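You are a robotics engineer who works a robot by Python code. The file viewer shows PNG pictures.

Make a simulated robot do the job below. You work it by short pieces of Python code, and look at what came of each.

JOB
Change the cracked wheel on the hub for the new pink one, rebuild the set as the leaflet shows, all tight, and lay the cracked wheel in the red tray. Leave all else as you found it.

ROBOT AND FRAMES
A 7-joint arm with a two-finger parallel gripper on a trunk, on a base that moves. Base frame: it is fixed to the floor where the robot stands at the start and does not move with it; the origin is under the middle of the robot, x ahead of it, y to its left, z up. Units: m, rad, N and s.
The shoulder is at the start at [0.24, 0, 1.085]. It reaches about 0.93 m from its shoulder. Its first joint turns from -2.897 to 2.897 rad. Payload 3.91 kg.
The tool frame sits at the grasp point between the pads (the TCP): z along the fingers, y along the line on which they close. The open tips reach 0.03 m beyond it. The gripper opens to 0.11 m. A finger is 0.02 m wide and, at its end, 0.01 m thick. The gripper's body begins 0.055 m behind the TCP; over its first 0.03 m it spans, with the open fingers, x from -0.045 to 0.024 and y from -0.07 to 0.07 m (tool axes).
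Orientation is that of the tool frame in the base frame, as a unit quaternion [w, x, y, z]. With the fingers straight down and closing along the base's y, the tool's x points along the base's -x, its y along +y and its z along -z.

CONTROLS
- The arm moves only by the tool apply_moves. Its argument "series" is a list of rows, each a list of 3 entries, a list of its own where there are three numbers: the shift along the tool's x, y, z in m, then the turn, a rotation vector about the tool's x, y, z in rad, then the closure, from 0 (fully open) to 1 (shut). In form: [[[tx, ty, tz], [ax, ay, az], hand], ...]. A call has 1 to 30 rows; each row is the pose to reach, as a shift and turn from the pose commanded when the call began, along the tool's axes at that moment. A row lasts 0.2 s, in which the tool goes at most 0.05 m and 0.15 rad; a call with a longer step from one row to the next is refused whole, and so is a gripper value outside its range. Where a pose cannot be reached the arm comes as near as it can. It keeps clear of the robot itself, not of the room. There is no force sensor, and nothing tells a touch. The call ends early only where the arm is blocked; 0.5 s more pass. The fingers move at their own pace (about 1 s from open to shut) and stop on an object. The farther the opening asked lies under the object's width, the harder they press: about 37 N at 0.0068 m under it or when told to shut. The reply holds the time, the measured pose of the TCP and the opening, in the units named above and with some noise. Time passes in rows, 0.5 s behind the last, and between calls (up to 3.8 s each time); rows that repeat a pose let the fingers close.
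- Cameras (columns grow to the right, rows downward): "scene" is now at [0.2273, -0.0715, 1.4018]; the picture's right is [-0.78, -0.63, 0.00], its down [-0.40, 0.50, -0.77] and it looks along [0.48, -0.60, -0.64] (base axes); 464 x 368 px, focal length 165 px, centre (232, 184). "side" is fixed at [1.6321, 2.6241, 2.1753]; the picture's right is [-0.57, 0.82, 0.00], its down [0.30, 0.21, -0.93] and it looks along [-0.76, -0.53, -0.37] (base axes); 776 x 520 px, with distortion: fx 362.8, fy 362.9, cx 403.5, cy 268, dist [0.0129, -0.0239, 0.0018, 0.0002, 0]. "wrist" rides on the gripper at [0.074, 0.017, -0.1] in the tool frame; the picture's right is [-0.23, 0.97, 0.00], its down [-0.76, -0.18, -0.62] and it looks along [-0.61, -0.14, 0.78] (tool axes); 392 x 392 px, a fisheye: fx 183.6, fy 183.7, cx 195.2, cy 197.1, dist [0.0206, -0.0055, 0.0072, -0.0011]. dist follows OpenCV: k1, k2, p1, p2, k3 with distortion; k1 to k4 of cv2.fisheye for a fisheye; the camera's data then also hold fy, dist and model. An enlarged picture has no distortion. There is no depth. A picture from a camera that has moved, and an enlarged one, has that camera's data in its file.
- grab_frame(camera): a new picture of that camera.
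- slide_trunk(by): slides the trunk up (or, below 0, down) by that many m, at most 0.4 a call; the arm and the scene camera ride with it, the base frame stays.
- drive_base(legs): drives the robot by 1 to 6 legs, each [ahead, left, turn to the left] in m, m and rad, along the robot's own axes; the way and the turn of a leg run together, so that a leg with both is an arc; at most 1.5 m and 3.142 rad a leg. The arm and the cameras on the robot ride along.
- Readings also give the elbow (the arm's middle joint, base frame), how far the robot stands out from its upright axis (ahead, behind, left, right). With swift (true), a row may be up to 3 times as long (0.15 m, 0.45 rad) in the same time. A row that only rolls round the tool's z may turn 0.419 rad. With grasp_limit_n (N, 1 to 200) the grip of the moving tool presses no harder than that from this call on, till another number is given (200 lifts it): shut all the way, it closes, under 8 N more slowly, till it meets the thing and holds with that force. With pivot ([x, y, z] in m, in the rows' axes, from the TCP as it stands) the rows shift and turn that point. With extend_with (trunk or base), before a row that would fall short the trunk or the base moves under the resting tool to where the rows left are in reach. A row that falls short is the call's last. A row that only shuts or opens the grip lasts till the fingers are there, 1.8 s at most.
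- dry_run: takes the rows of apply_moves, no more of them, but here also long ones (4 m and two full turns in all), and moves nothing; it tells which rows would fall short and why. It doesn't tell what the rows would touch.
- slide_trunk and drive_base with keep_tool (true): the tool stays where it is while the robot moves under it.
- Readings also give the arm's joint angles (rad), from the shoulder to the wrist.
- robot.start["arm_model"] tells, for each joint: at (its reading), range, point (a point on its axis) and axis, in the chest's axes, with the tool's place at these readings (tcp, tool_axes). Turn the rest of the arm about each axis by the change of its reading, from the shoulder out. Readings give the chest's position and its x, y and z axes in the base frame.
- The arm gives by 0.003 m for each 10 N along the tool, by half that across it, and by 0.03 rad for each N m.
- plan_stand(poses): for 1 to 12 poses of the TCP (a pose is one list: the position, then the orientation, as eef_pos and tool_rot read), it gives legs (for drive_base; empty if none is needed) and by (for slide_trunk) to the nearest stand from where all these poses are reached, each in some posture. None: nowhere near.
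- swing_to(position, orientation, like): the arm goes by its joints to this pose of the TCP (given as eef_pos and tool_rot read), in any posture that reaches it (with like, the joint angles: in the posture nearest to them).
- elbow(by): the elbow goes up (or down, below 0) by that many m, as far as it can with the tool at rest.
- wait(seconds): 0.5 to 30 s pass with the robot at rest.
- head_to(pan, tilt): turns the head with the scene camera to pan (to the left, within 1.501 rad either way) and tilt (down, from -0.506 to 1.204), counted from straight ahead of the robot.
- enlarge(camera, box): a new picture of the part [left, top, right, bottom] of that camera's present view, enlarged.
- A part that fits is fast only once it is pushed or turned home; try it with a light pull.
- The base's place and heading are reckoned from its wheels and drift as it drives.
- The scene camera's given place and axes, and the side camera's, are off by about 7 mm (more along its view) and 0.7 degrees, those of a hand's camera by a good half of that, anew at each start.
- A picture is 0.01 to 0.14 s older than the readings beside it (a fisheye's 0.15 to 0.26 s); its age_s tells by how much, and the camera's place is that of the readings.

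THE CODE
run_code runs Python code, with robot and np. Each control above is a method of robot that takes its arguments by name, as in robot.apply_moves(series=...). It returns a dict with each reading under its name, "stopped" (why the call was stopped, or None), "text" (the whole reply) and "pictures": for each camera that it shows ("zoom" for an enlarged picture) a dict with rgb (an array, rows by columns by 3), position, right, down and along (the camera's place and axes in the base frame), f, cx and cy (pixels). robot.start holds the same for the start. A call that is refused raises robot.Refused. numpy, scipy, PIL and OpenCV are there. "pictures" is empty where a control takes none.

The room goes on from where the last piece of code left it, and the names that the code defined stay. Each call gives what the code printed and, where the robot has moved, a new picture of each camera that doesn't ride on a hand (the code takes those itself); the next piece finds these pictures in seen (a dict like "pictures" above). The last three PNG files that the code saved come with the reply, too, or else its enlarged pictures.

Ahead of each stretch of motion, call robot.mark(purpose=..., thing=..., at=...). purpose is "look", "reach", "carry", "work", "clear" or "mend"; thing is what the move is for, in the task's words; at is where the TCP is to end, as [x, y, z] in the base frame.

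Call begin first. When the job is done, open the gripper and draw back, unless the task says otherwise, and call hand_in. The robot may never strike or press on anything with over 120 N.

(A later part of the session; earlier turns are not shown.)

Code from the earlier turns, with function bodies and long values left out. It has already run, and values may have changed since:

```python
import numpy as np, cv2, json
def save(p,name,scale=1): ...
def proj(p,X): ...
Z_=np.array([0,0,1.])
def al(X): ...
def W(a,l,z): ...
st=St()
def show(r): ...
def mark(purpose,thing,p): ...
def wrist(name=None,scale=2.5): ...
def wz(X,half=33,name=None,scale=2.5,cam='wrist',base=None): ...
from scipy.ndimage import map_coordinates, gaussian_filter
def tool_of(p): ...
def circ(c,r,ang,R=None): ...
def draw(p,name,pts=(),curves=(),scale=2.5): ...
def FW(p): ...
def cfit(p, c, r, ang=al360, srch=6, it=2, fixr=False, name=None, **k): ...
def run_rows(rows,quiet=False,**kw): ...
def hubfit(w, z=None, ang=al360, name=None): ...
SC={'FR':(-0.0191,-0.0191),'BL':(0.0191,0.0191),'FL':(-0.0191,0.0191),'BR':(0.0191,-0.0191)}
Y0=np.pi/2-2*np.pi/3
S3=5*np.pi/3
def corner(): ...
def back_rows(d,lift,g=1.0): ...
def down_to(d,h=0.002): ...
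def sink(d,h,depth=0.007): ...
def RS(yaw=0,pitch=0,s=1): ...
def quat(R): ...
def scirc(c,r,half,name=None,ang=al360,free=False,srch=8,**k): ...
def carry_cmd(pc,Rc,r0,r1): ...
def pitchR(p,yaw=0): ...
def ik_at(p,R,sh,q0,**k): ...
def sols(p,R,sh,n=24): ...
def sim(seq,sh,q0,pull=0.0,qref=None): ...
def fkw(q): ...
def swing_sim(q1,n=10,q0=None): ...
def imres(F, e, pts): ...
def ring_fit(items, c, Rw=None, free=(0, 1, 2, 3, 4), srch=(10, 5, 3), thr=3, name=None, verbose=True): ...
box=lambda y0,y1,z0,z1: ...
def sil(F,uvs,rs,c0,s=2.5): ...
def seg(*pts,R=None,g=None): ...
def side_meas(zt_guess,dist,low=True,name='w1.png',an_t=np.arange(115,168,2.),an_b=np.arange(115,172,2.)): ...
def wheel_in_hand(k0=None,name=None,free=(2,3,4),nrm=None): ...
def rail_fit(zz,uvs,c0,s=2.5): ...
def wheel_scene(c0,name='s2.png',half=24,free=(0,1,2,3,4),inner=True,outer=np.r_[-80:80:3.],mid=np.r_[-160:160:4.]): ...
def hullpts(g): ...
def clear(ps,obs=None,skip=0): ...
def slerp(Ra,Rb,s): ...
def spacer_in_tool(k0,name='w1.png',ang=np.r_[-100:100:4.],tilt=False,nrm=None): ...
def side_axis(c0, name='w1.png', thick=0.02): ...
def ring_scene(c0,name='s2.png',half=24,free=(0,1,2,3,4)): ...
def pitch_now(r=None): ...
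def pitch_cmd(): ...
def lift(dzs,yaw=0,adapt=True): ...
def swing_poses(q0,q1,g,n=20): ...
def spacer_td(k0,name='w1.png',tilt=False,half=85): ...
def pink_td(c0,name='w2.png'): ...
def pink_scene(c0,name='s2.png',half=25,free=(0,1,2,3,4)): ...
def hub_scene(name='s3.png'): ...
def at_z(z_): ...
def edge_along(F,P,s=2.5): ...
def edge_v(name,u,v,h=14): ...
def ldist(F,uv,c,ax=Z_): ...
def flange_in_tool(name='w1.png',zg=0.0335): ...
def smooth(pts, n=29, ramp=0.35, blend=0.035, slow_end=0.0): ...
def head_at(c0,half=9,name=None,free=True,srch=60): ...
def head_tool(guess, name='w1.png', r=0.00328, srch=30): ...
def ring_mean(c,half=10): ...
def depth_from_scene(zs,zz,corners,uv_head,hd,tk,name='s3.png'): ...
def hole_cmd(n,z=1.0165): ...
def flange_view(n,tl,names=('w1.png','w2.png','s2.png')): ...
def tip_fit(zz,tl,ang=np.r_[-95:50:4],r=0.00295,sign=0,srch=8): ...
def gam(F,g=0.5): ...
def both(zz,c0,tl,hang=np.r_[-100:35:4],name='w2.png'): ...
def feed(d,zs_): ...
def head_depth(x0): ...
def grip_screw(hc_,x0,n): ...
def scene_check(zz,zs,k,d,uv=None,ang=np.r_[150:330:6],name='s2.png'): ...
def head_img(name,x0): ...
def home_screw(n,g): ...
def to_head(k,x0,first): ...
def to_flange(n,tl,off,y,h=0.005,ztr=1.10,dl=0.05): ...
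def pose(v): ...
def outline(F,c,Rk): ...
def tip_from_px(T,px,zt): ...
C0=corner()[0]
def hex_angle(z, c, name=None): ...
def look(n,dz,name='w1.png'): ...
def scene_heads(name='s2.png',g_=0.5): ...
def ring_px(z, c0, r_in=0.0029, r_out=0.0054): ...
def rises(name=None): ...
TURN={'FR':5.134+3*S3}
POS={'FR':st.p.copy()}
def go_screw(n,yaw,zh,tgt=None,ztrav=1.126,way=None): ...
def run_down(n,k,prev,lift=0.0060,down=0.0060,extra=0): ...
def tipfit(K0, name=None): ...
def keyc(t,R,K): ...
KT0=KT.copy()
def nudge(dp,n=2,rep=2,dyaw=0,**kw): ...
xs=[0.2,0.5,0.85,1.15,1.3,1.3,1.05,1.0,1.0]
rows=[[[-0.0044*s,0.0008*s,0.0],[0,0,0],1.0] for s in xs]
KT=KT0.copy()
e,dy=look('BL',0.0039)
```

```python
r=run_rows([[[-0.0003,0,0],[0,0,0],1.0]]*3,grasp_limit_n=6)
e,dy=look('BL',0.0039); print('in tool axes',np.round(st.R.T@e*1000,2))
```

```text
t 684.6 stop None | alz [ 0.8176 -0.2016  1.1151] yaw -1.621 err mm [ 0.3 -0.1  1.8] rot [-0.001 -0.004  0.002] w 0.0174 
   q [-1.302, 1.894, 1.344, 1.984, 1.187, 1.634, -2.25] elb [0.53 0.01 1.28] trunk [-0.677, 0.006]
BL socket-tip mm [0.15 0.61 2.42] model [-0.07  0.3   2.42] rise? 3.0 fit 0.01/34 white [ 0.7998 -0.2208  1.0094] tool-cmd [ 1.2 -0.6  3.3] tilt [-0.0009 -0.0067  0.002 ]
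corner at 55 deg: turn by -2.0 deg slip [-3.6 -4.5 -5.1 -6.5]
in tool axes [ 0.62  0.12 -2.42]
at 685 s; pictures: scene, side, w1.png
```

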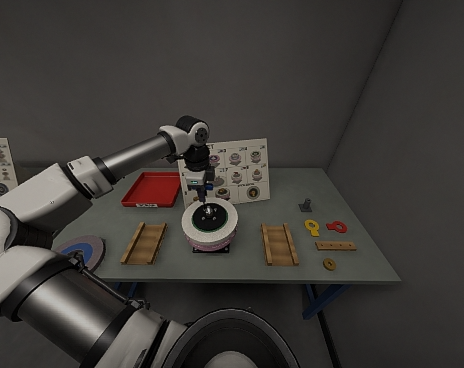

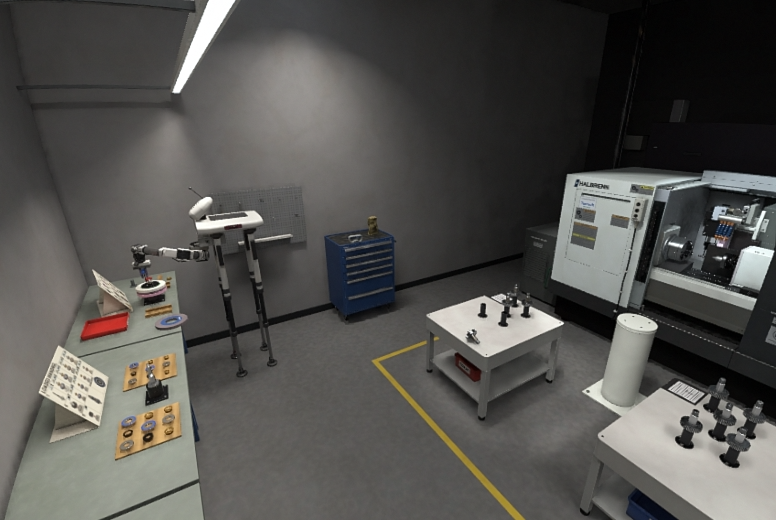

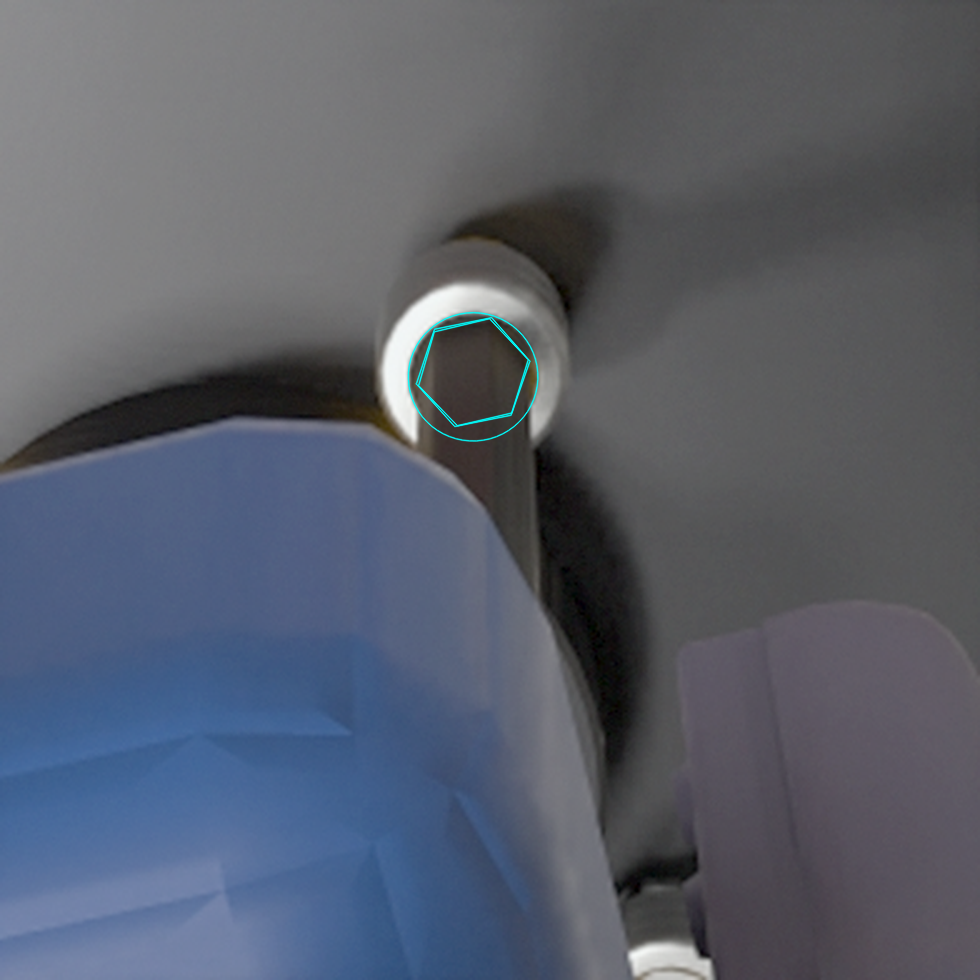

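```python
r=run_rows([[[0.0006,0,0],[0,0,0],1.0]]*2,quiet=True)
r=run_rows([[[0,0,0],[0,0,0],1.0]]*2,grasp_limit_n=200)
e,dy=look('BL',0.0039); print('in tool axes',np.round(st.R.T@e*1000,2))
if np.linalg.norm(e[:2])<0.0009:
    mark('work','socket screw',st.p)
    d=Y0-st.yaw; s=-1; pre=[0.06,0.18,0.4]; rest=abs(d)-pre[-1]; n=int(np.ceil(rest/0.415)); a=list(pre)+list(pre[-1]+rest*np.cumsum([1]*n+[0.4])/(n+0.4))
    r=run_rows([[[0,0,float(0.0008*v/abs(d))],[0,0,float(v)],1.0] for v in a]); st.yaw+=d; TURN['BL']=-d
    print(rises('s1.png'), (corner()[0]-C0).round(1))
```

```text
t 685.6 stop None | alz [ 0.818  -0.2014  1.1151] yaw -1.621 err mm [ 0.6 -0.6  1.8] rot [-0.003 -0.     0.002] w 0.0172 
   q [-1.299, 1.894, 1.346, 1.981, 1.183, 1.637, -2.248] elb [0.53 0.01 1.28] trunk [-0.677, 0.006]
BL socket-tip mm [0.29 0.72 2.61] model [-0.09  0.39  2.61] rise? 2.9 fit 0.01/34 white [ 0.799  -0.2195  1.0088] tool-cmd [1.1 0.1 2.6] tilt [-0.0016  0.0009  0.0039]
corner at 50 deg: turn by -7.0 deg slip [-4.  -4.2 -5.3 -6.4]
in tool axes [ 0.73  0.25 -2.61]
t 689.3 stop None | alz [ 0.8167 -0.2007  1.1159] yaw -0.530 err mm [-0.7  0.2  3.4] rot [ 0.009 -0.013 -0.006] w 0.0171 
   q [-1.262, 1.74, 1.253, 1.997, 1.295, 1.778, 2.885] elb [0.54 0.02 1.23] trunk [-0.677, 0.006]
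{'FR': (0.15, 0.11, 97), 'BL': (3.05, -0.05, 91), 'FL': (0.37, 0.13, 95), 'BR': (3.61, -0.05, 89)} [-1.8 -2.5 -2.6 -2.3]
at 689 s; pictures: scene, side, w1.png, s1.png
```

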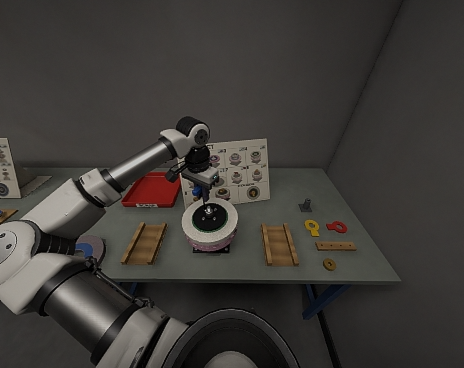

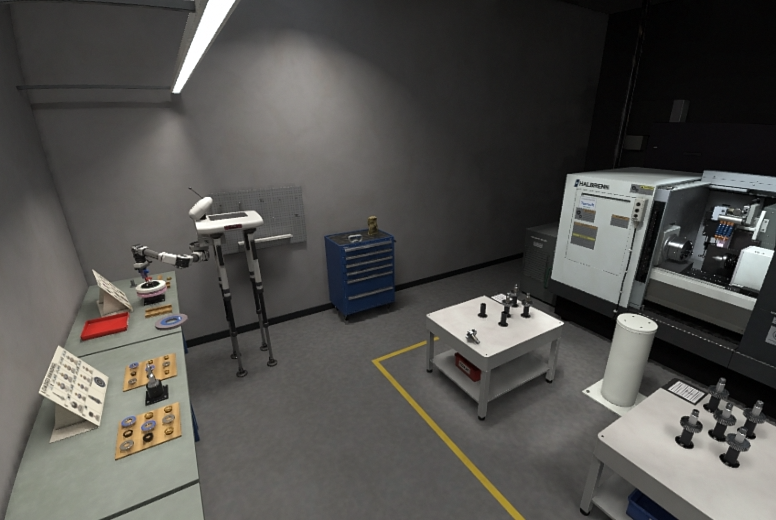

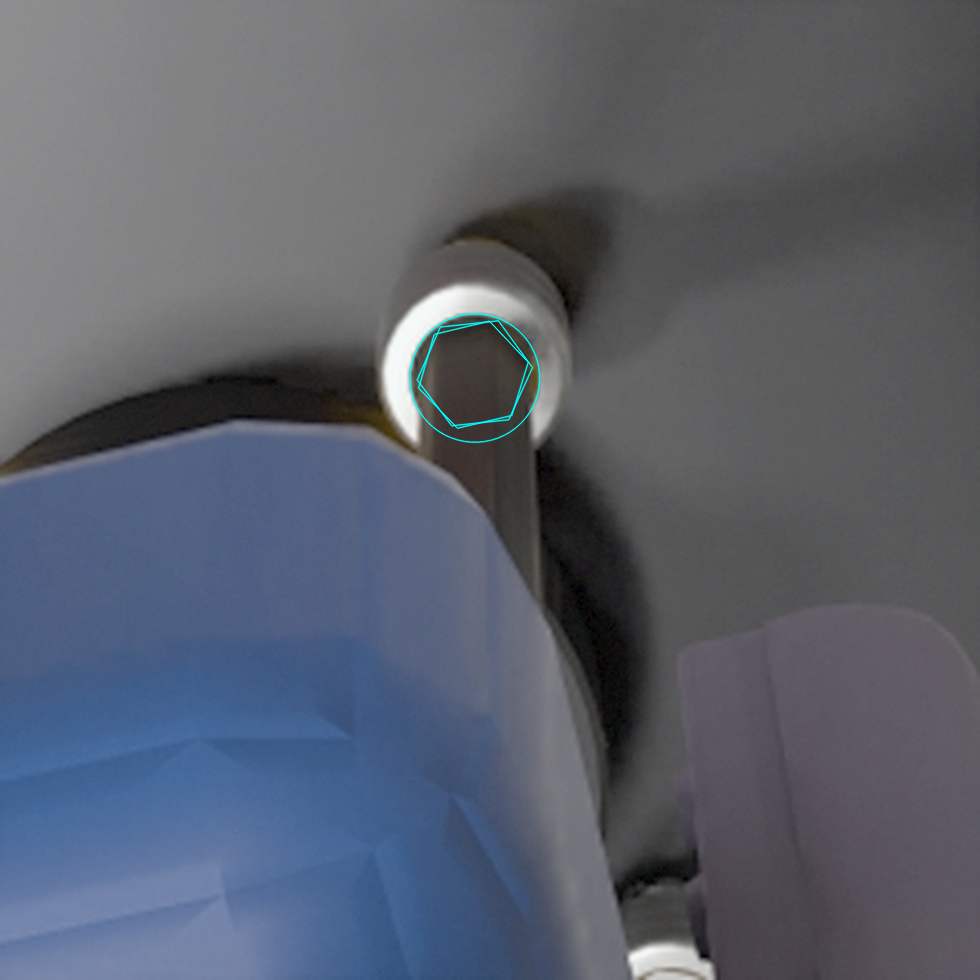

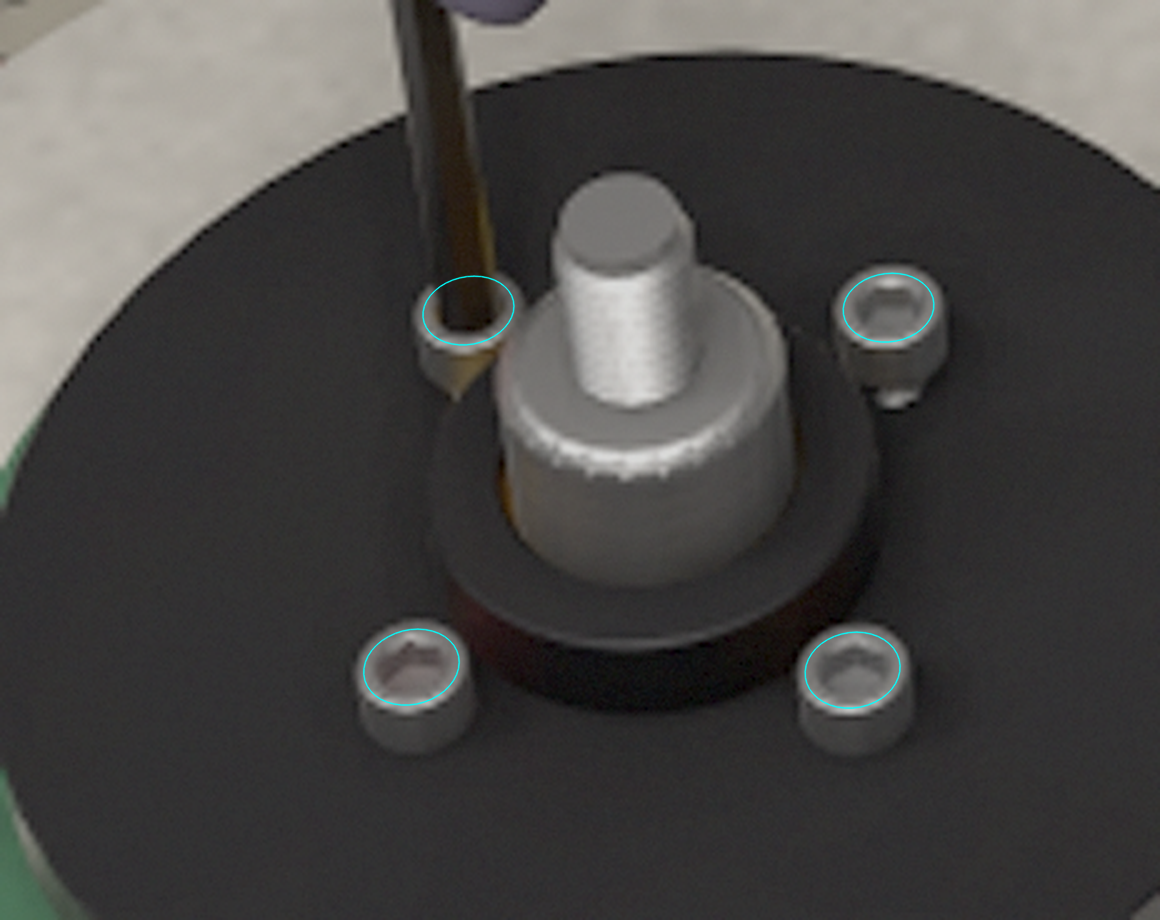

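```python
def wind2(d,lift):
    rows=back_rows(d,lift); rows+=[rows[-1]]*2; r=run_rows(rows)
    assert not r['stopped']; st.yaw+=d; return r
def look2(n,dz,name='w1.png',K=None):
    # socket centre (robust), then the picture with the key model
    K=KT if K is None else K
    w=wrist(); hb=hubfit(w); c0=hb[0]+W(*SC[n],0.0158+dz); t,R=tool_of(w)
    z=wz(c0,8); F=FW(z); cam=al(np.array(w['position'])-c0); a0=np.degrees(np.arctan2(cam[1],cam[0])); u=W(cam[0],cam[1],0); u/=np.linalg.norm(u)
    res=[]
    for s in [0,-0.0005,0.0005,-0.001]:
        try:
            a=cfit(F,c0+u*s,0.00328,a0+np.arange(-100,101,6),srch=7,it=3,sign=1,fixr=True); res.append((a[2]+(0 if a[3]>=28 else 1),a))
        except Exception: pass
    a=min(res,key=lambda x:x[0])[1]; c=a[0]; e=c-(t+R@K); good=a[2]<0.00004 and a[3]>=28
    print(n,'socket-tip mm',np.round(al(e)*1000,2),'model',np.round(al(c0-t-R@K)*1000,2),'fit %.2f/%d'%(a[2]*1000,a[3]),'white z %.4f'%hb[0][2],'slip',(corner()[0]-C0).round(1))
    if name: draw(gam(F,0.55),name,curves=[circ(c,0.00328,np.linspace(0,6.29,60))]+keyc(t,R,K)[:1])
    return e,good
r=wind2(S3,0.0062)
e,good=look2('BL',0.0031); print(rises('s1.png'))
```

```text
t 693.3 stop None | alz [ 0.8178 -0.2007  1.119 ] yaw -1.566 err mm [0.4 0.2 0.3] rot [-0.006  0.002  0.005] w 0.0171 
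   q [-1.311, 1.93, 1.363, 1.977, 1.155, 1.606, -2.281] elb [0.52 0.01 1.3 ] trunk [-0.677, 0.006]
BL socket-tip mm [ 0.94  0.42 -2.01] model [ 0.87 -0.16 -2.01] fit 0.02/31 white z 1.0085 slip [-2.4 -3.5 -3.9 -5.7]
{'FR': (0.16, 0.1, 96), 'BL': (2.95, -0.05, 78), 'FL': (0.31, 0.15, 94), 'BR': (3.57, -0.07, 88)}
at 693 s; pictures: scene, side, w1.png, s1.png
```

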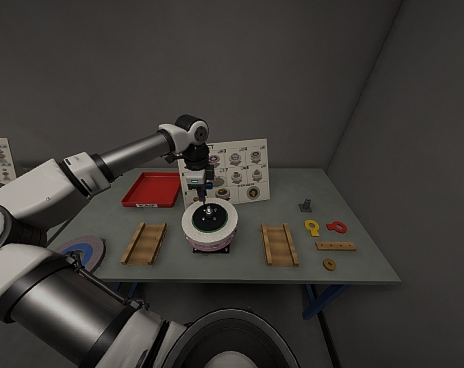

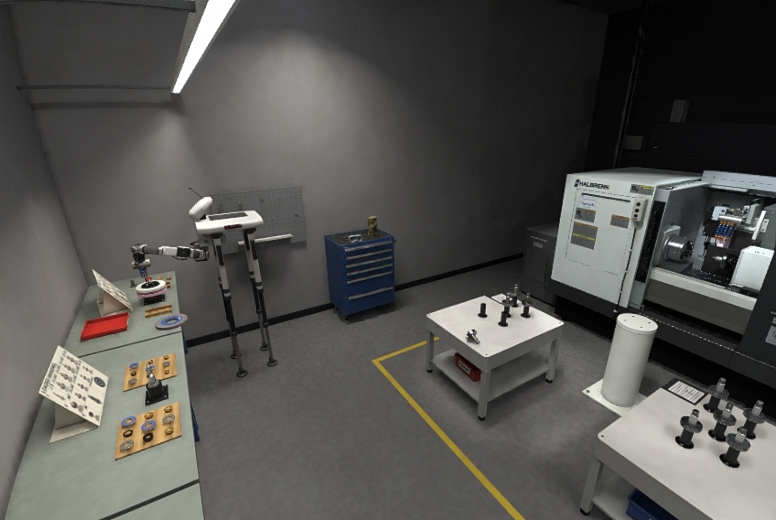

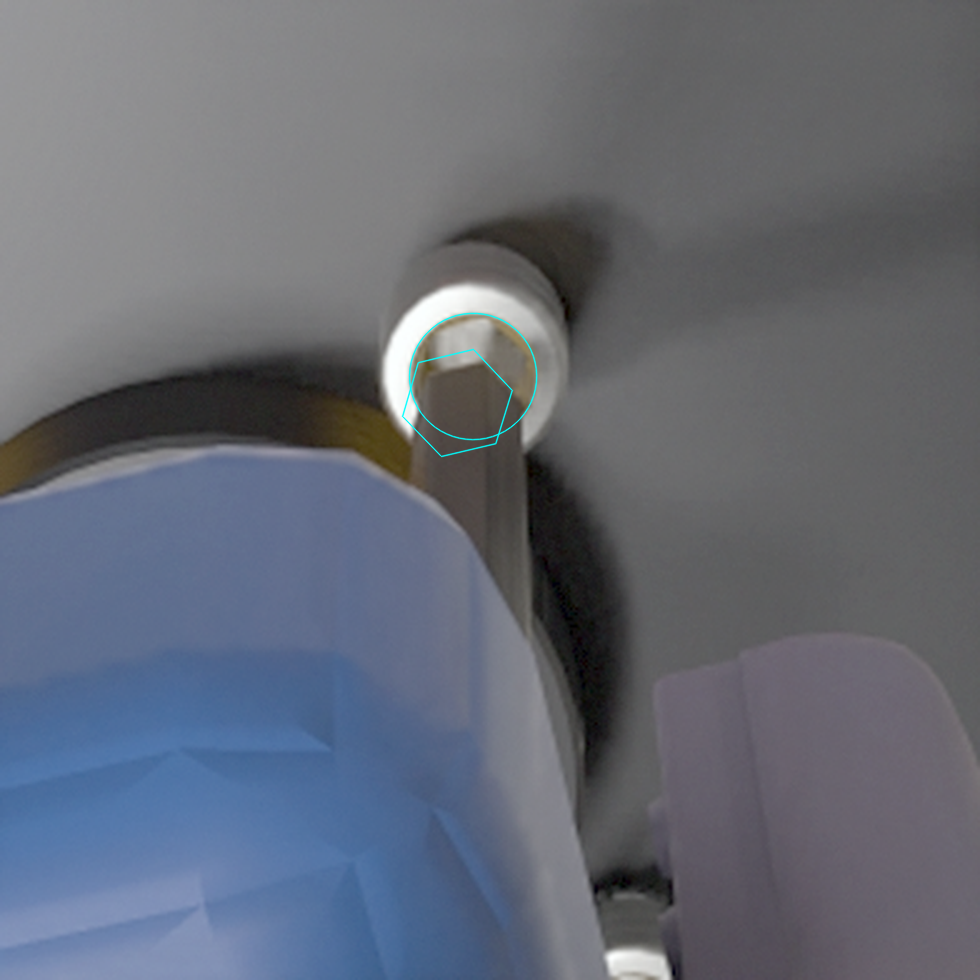

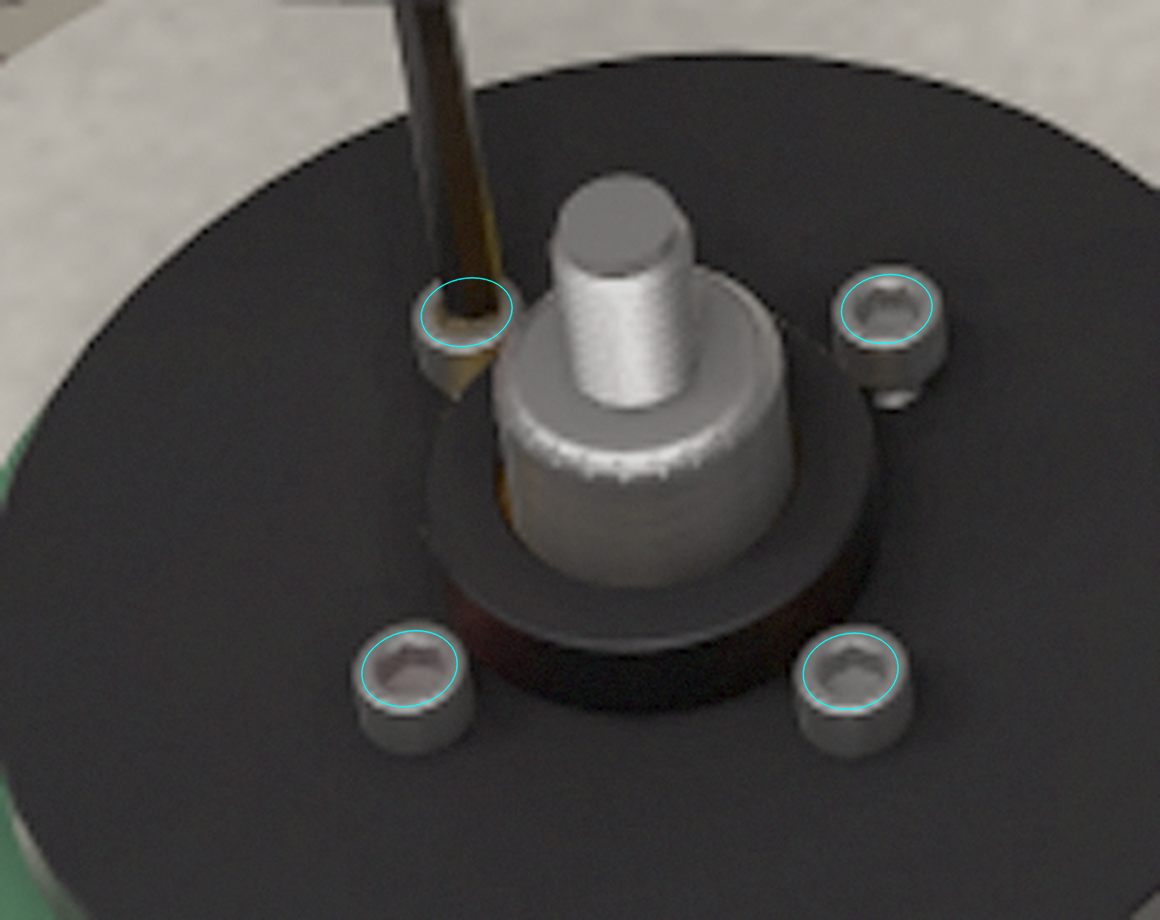

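```python
def fit_tip(F,t,R,K0,rng=0.0016):
    img=gaussian_filter(np.log(F['rgb'].astype(float).mean(2)+10),0.8); best=(-9,None)
    a=np.pi/2+np.arange(6)*np.pi/3; H0=0.00289*np.stack([np.cos(a),np.sin(a),0*a],1)
    i_p=[i for i in range(6) if H0[i,0]>1e-4]  # corners on the camera's far... side
    for dx in np.arange(-rng,rng+1e-9,0.0001):
        for dy in np.arange(-rng/2,rng/2+1e-9,0.0001):
            K=K0+[dx,dy,0]; q=proj(F,t+(K+H0)@R.T); qs=proj(F,t+(K+H0-K/np.linalg.norm(K)*0.012)@R.T); cen=q.mean(0)
            top=np.argsort(q[:,1])[:2]; A,B=sorted(top,key=lambda i:q[i,0]); Cc=int(np.argmax(q[:,0])); Dd=int(np.argmin(q[:,0]))
            sc=0
            for p0,p1,wt in [(q[A],q[B],1.0),(q[B],q[Cc],0.7),(q[Cc],qs[Cc],0.5),(q[Dd],qs[Dd],0.3)]:
                P=p0+(p1-p0)*np.linspace(0.15,0.85,8)[:,None]; d=(p1-p0)/np.linalg.norm(p1-p0); nn=np.array([d[1],-d[0]]); nn*=np.sign(nn@(P.mean(0)-cen))
                o=P+nn*1.2; i_=P-nn*1.2
                sc+=wt*min(0.5,np.mean(map_coordinates(img,[o[:,1]-.5,o[:,0]-.5],order=1)-map_coordinates(img,[i_[:,1]-.5,i_[:,0]-.5],order=1)))
            if sc>best[0]: best=(sc,K)
    return best[1],best[0]
def look3(n,dz,name='w1.png',tip=True):
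    global KT
    w=wrist(); hb=hubfit(w); c0=hb[0]+W(*SC[n],0.0158+dz); t,R=tool_of(w)
    z=wz(c0,8); F=FW(z); cam=al(np.array(w['position'])-c0); a0=np.degrees(np.arctan2(cam[1],cam[0])); u=W(cam[0],cam[1],0); u/=np.linalg.norm(u)
    res=[]
    for s in [0,-0.0005,0.0005,-0.001]:
        try:
            a=cfit(F,c0+u*s,0.00328,a0+np.arange(-100,101,6),srch=7,it=3,sign=1,fixr=True); res.append((a[2]+(0 if a[3]>=28 else 1),a))
        except Exception: pass
    a=min(res,key=lambda x:x[0])[1]; c=a[0]; good=a[2]<0.00004 and a[3]>=28; sc=0
    if tip:
        K,sc=fit_tip(F,t,R,KT); good=good and sc>0.35 and np.linalg.norm(K-KT)<0.0012
        if good: KT=K
    else: K=KT
    e=c-(t+R@K)
    print(n,'socket-tip mm',np.round(al(e)*1000,2),'fit %.2f/%d'%(a[2]*1000,a[3]),'white z %.4f'%hb[0][2],'tip',np.round(K*1000,1),'%.2f'%sc,'slip',(corner()[0]-C0).round(1),'good',good)
    if name: draw(gam(F,0.55),name,curves=[circ(c,0.00328,np.linspace(0,6.29,60))]+keyc(t,R,K)[:1])
    return e,good
KT=np.array([-0.0004,0.0002,0.0895])
e,good=look3('BL',0.0031)
```

```text
BL socket-tip mm [ 0.62  0.9  -2.53] fit 0.02/31 white z 1.0085 tip [-0.4  0.1 89.5] 0.82 slip [-2.4 -3.5 -3.9 -5.7] good True
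at 693 s; pictures: w1.png
```

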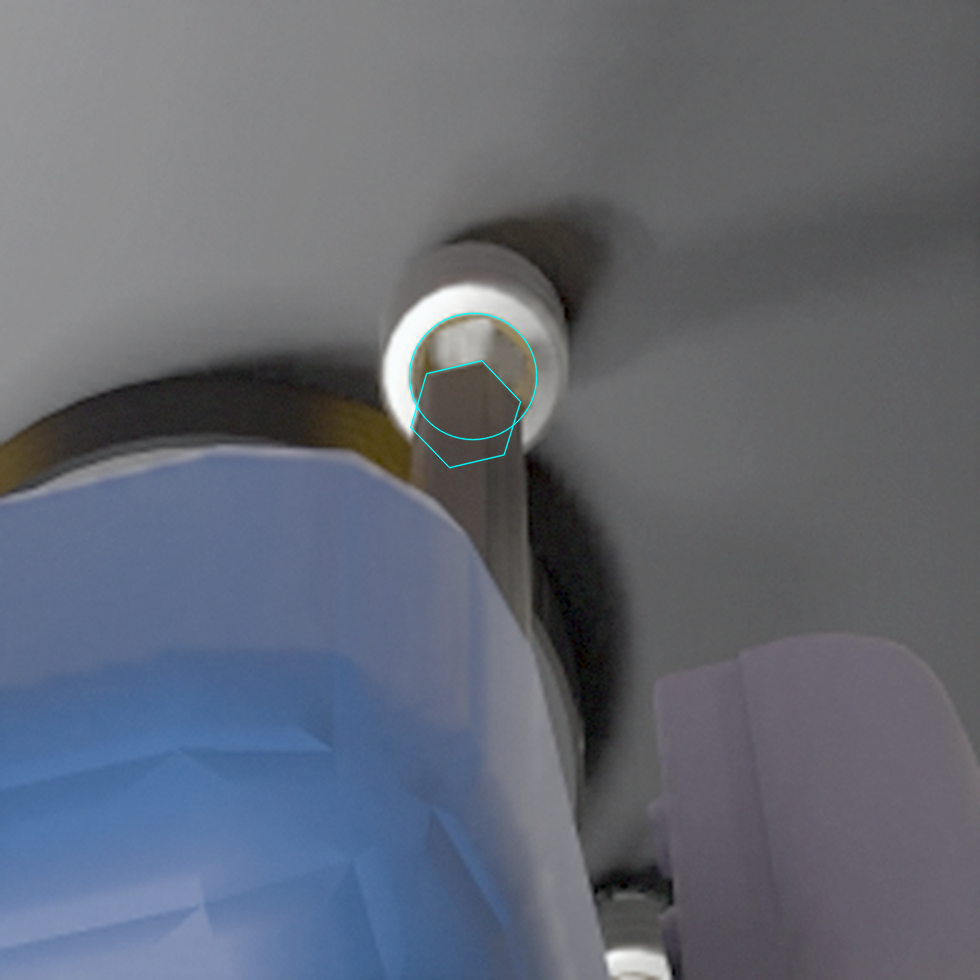

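```python
def depth(n,dz):
    w=wrist(); hb=hubfit(w); t,R=tool_of(w); return (hb[0][2]+0.0158+dz)-(t+R@KT)[2]
def seat(n,dz,e,deep=0.0031,gain=0.9):
    v=st.R.T@(e*[gain,gain,0]); down=-e[2]+deep
    x,y=float(v[0]),float(v[1])
    rows=[[[x,y,float(down*s)],[0,0,0],1.0] for s in [0.3,0.7,1.0,1.0]]
    r=run_rows(rows,quiet=True); assert not r['stopped']
    dp=depth(n,dz); ze=(np.array(r['eef_pos'])-st.p)[2]; print('  seated %.1f mm deep, z err %.1f'%(dp*1000,ze*1000)); return dp
def turn(d,dz=0.0008,pre=(0.1,),end=True):
    s=np.sign(d); pre=list(pre); rest=abs(d)-pre[-1]; n=int(np.ceil(rest/0.415)); a=list(pre)+list(pre[-1]+rest*np.cumsum([1]*n+[0.4])/(n+0.4))
    r=run_rows([[[0,0,float(dz*v/abs(d))],[0,0,float(-s*v)],1.0] for v in a]); assert not r['stopped']; st.yaw+=d; return r
def one(n,e=None):
    dz=max(0,0.0039-TURN.get(n,0)/(2*np.pi)*0.001)
    if e is None:
        wind2(S3,0.0058)
        e,good=look3(n,dz)
        if not good or np.linalg.norm(e[:2])>0.002: print('check the picture'); return False
    if seat(n,dz,e)<0.0016: print('not in'); return False
    d=Y0-st.yaw; turn(d,-d/(2*np.pi)*0.001); TURN[n]=TURN.get(n,0)-d; POS[n]=st.p.copy()
    print('  ',rises('s1.png'),'turned %.1f'%TURN[n]); return True
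ok=one('BL',e) and one('BL')
```

```text
seated -0.5 mm deep, z err 4.6
not in
at 694 s; pictures: scene, side
```

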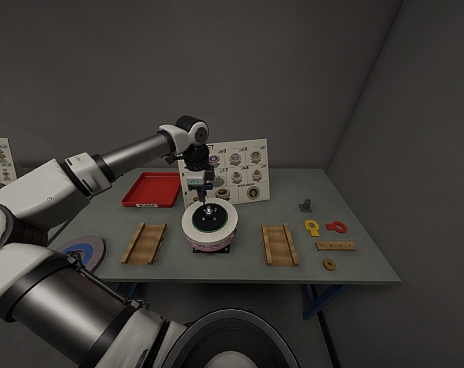

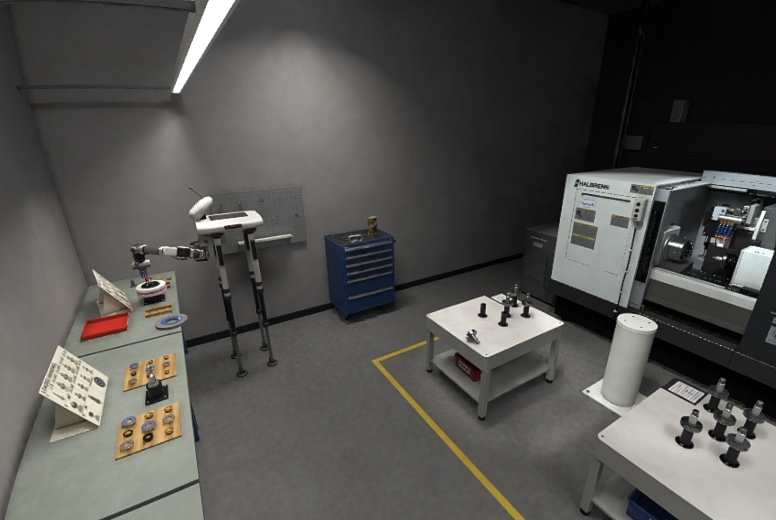

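```python
e,good=look3('BL',0.0031); print(rises('s1.png'), depth('BL',0.0031)); show(st.last)
```

```text
BL socket-tip mm [-0.43 -0.89 -0.47] fit 0.01/34 white z 1.0098 tip [ 0.3  0.4 89.5] 1.24 slip [-2.2 -3.  -3.7 -5.7] good True
{'FR': (0.1, 0.14, 96), 'BL': (2.98, -0.03, 86), 'FL': (0.35, 0.14, 93), 'BR': (3.57, -0.07, 86)} -0.00047083763635202835
t 694.2 stop None | alz [ 0.8177 -0.1985  1.1177] yaw -1.570 err mm [-0.3  1.5  4.6] rot [-0.002  0.001  0.   ] w 0.0171 
   q [-1.307, 1.93, 1.37, 1.976, 1.161, 1.604, -2.279] elb [0.52 0.01 1.29] trunk [-0.677, 0.006]
at 694 s; pictures: w1.png, s1.png
```

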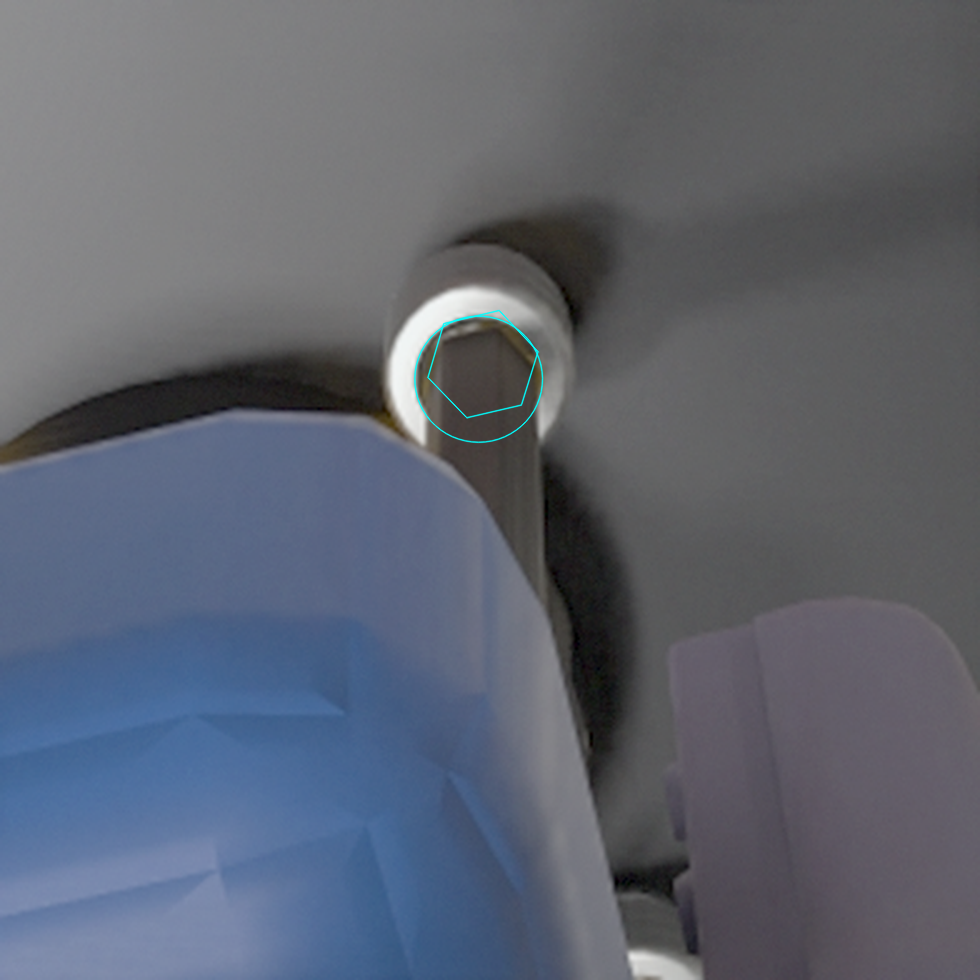

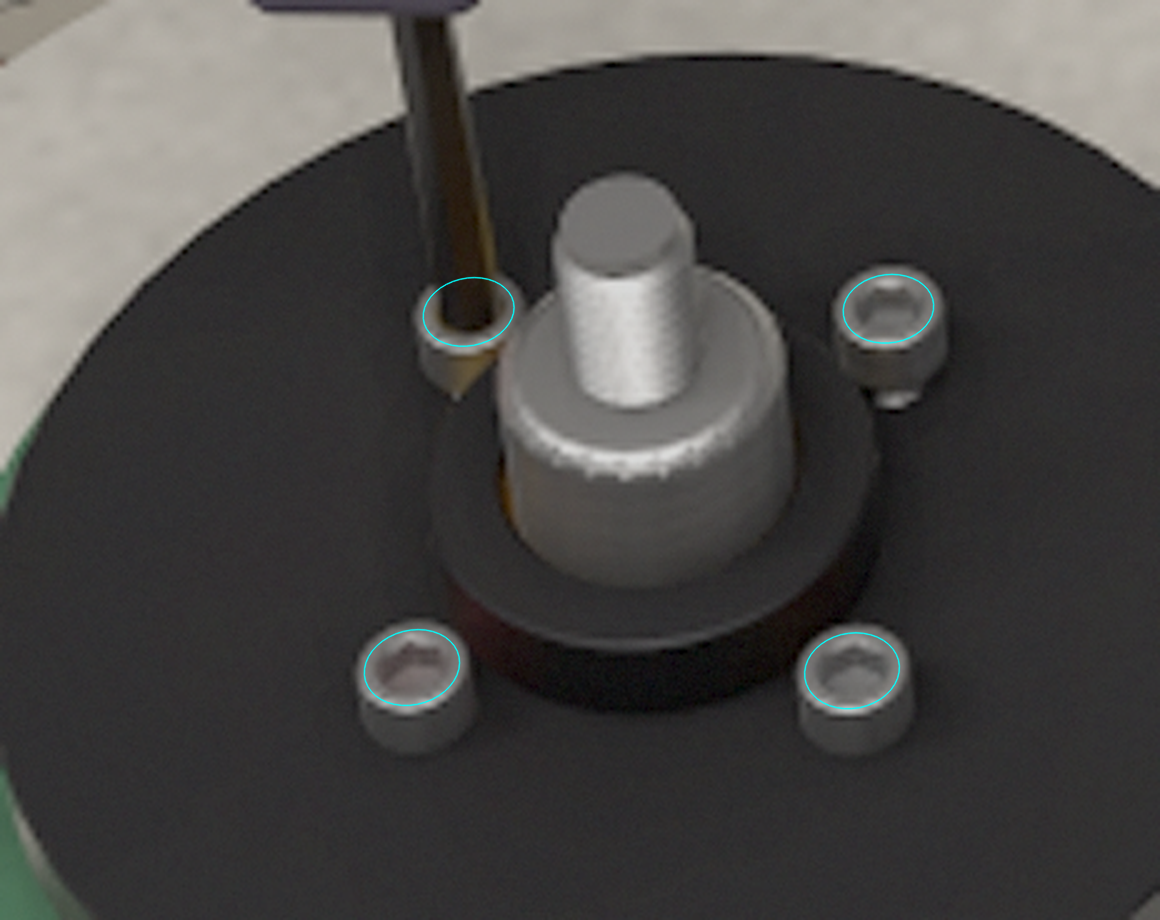

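```python
KT=np.array([-0.0006,0.0002,0.090])
mark('mend','hex key',st.p)
v=st.R.T@W(-0.0002,0.0004,0); x,y=float(v[0]),float(v[1])
r=run_rows([[[0,0,-0.0025],[0,0,0],1.0],[[0,0,-0.0048],[0,0,0],1.0]]+[[[x,y,-0.0048],[0,0,0],1.0]]*3)
e,good=look3('BL',0.0031,tip=False); print(depth('BL',0.0031))
w=wrist(); t,R=tool_of(w); z=wz(t+R@KT,4); save(gam(FW(z),0.45),'w2.png',2.5)
```

```text
t 695.3 stop None | alz [ 0.8177 -0.2     1.1183] yaw -1.570 err mm [-0.  -0.4  0.4] rot [-0.006 -0.001  0.   ] w 0.0171 
   q [-1.311, 1.93, 1.363, 1.976, 1.155, 1.606, -2.278] elb [0.52 0.01 1.3 ] trunk [-0.677, 0.006]
BL socket-tip mm [-0.33  0.26 -1.6 ] fit 0.02/32 white z 1.0101 tip [-0.6  0.2 90. ] 0.00 slip [-2.2 -3.2 -3.7 -6. ] good True
-0.00160008138756762
at 695 s; pictures: scene, side, w1.png, w2.png
```

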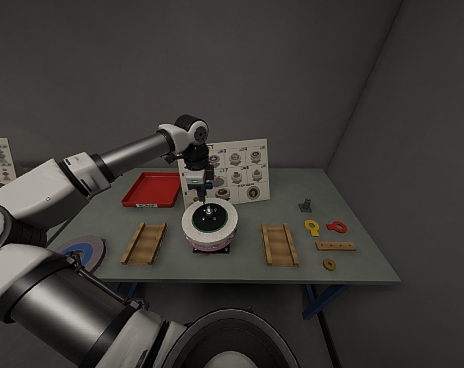

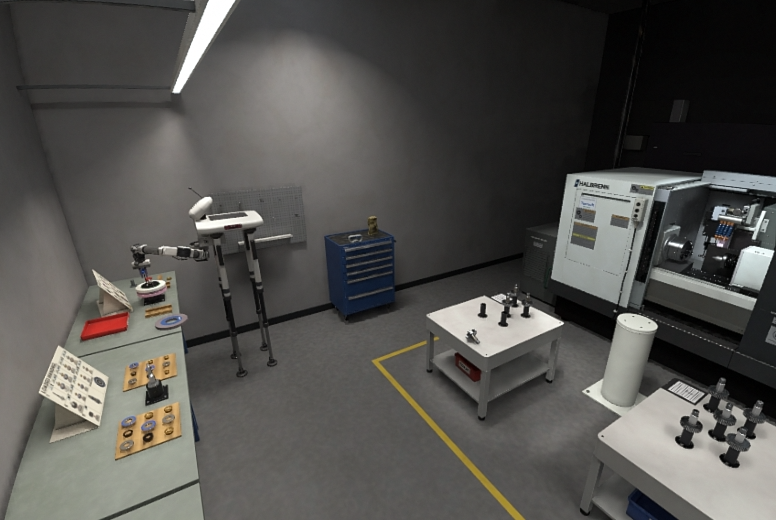

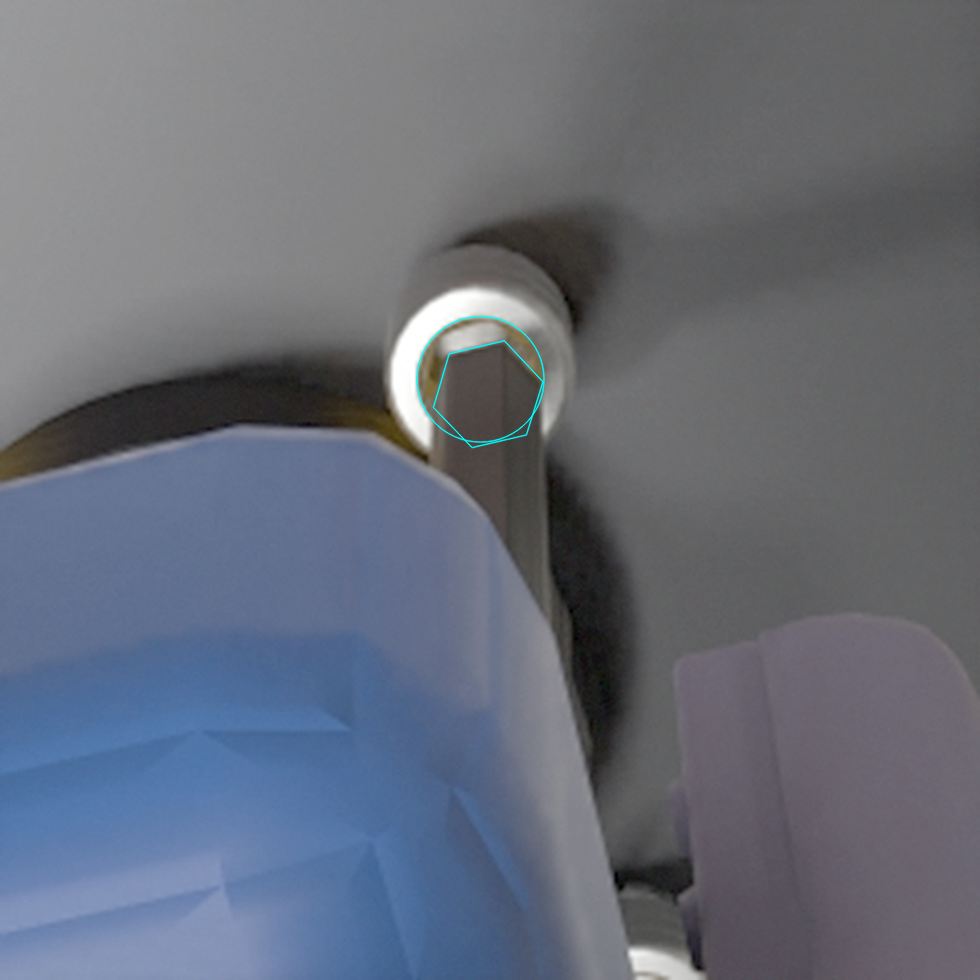

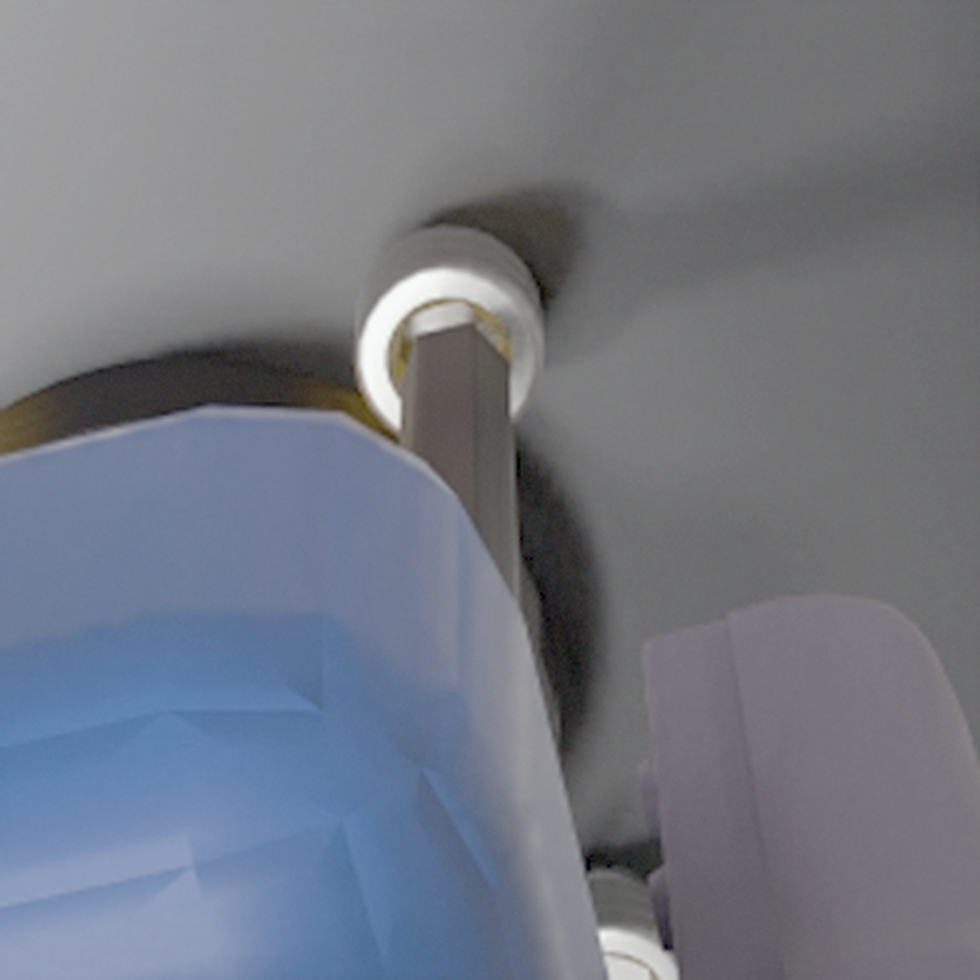

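```python
def seat(n,dz,e,deep=0.0036,gain=1.0,tw=0.05):
    v=st.R.T@(e*[gain,gain,0]); top=-e[2]; x,y=float(v[0]),float(v[1])
    zs=[top*0.6,top+0.0006,top+0.0016,top+0.0026,top+deep,top+deep]; ys=[0,0,tw,-tw*0.6,0,0]
    rows=[[[x,y,float(z)],[0,0,float(a)],1.0] for z,a in zip(zs,ys)]
    r=run_rows(rows,quiet=True); assert not r['stopped']
    dp=depth(n,dz); ze=(np.array(r['eef_pos'])-st.p)[2]; print('  seated %.1f mm deep, z err %.1f'%(dp*1000,ze*1000)); return dp
mark('work','socket screw',st.p-Z_*0.005)
ok=one('BL',e)
```

```text
seated 2.6 mm deep, z err 2.9
t 700.0 stop None | alz [ 0.8174 -0.199   1.1141] yaw -0.521 err mm [-0.   0.4  2.3] rot [-0.004 -0.008  0.002] w 0.0171 
   q [-1.255, 1.712, 1.237, 1.984, 1.3, 1.803, 2.883] elb [0.54 0.02 1.23] trunk [-0.677, 0.006]
   {'FR': (0.16, 0.11, 97), 'BL': (2.09, -0.04, 88), 'FL': (0.3, 0.13, 95), 'BR': (3.61, -0.04, 91)} turned 10.4
at 700 s; pictures: scene, side, s1.png
```

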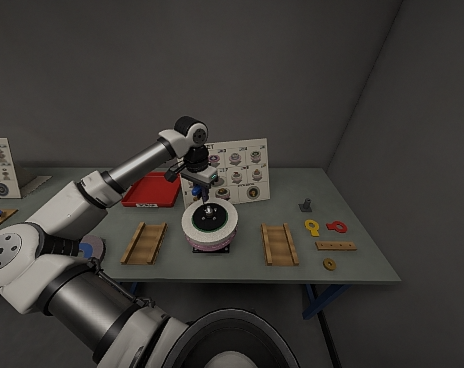

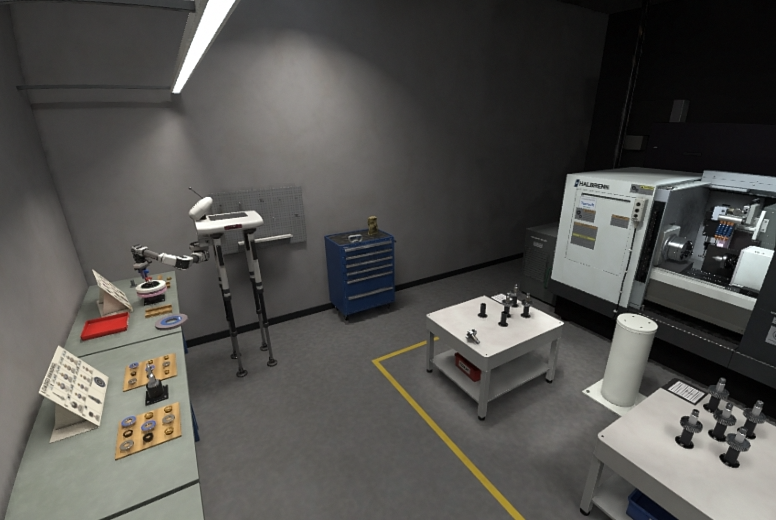

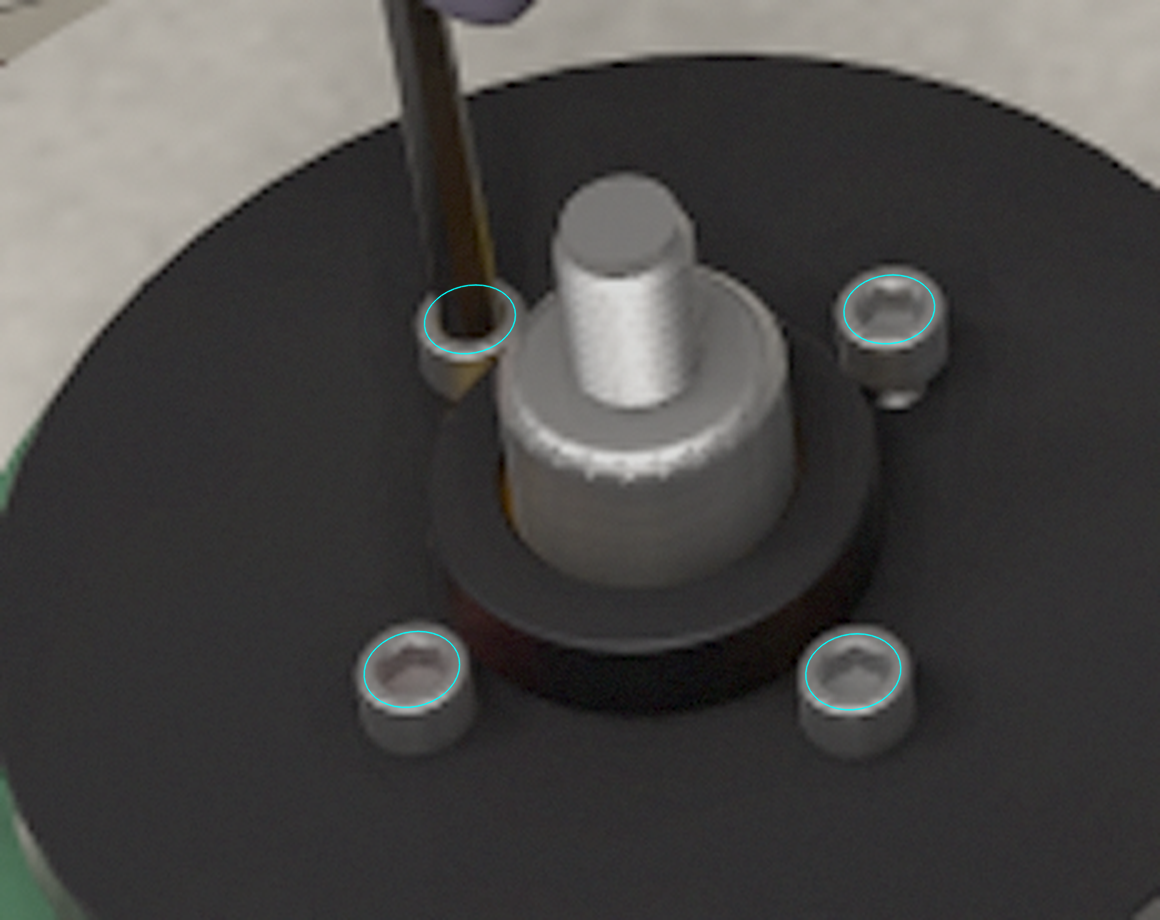

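```python
fit_tip.__defaults__=(0.0008,)
ok=one('BL') and one('BL')
```

```text
t 703.8 stop None | alz [ 0.817  -0.2003  1.1192] yaw -1.575 err mm [-0.4 -1.   1.6] rot [-0.003 -0.005 -0.004] w 0.0171 
   q [-1.311, 1.906, 1.344, 1.981, 1.173, 1.627, -2.285] elb [0.53 0.01 1.29] trunk [-0.677, 0.006]
BL socket-tip mm [ 0.38 -0.05 -1.4 ] fit 0.01/32 white z 1.0096 tip [-0.8 -0.1 90. ] 1.19 slip [ 0.9 -3.  -4.  -5.7] good True
  seated 1.4 mm deep, z err 2.3
not in
at 705 s; pictures: scene, side, w1.png
```

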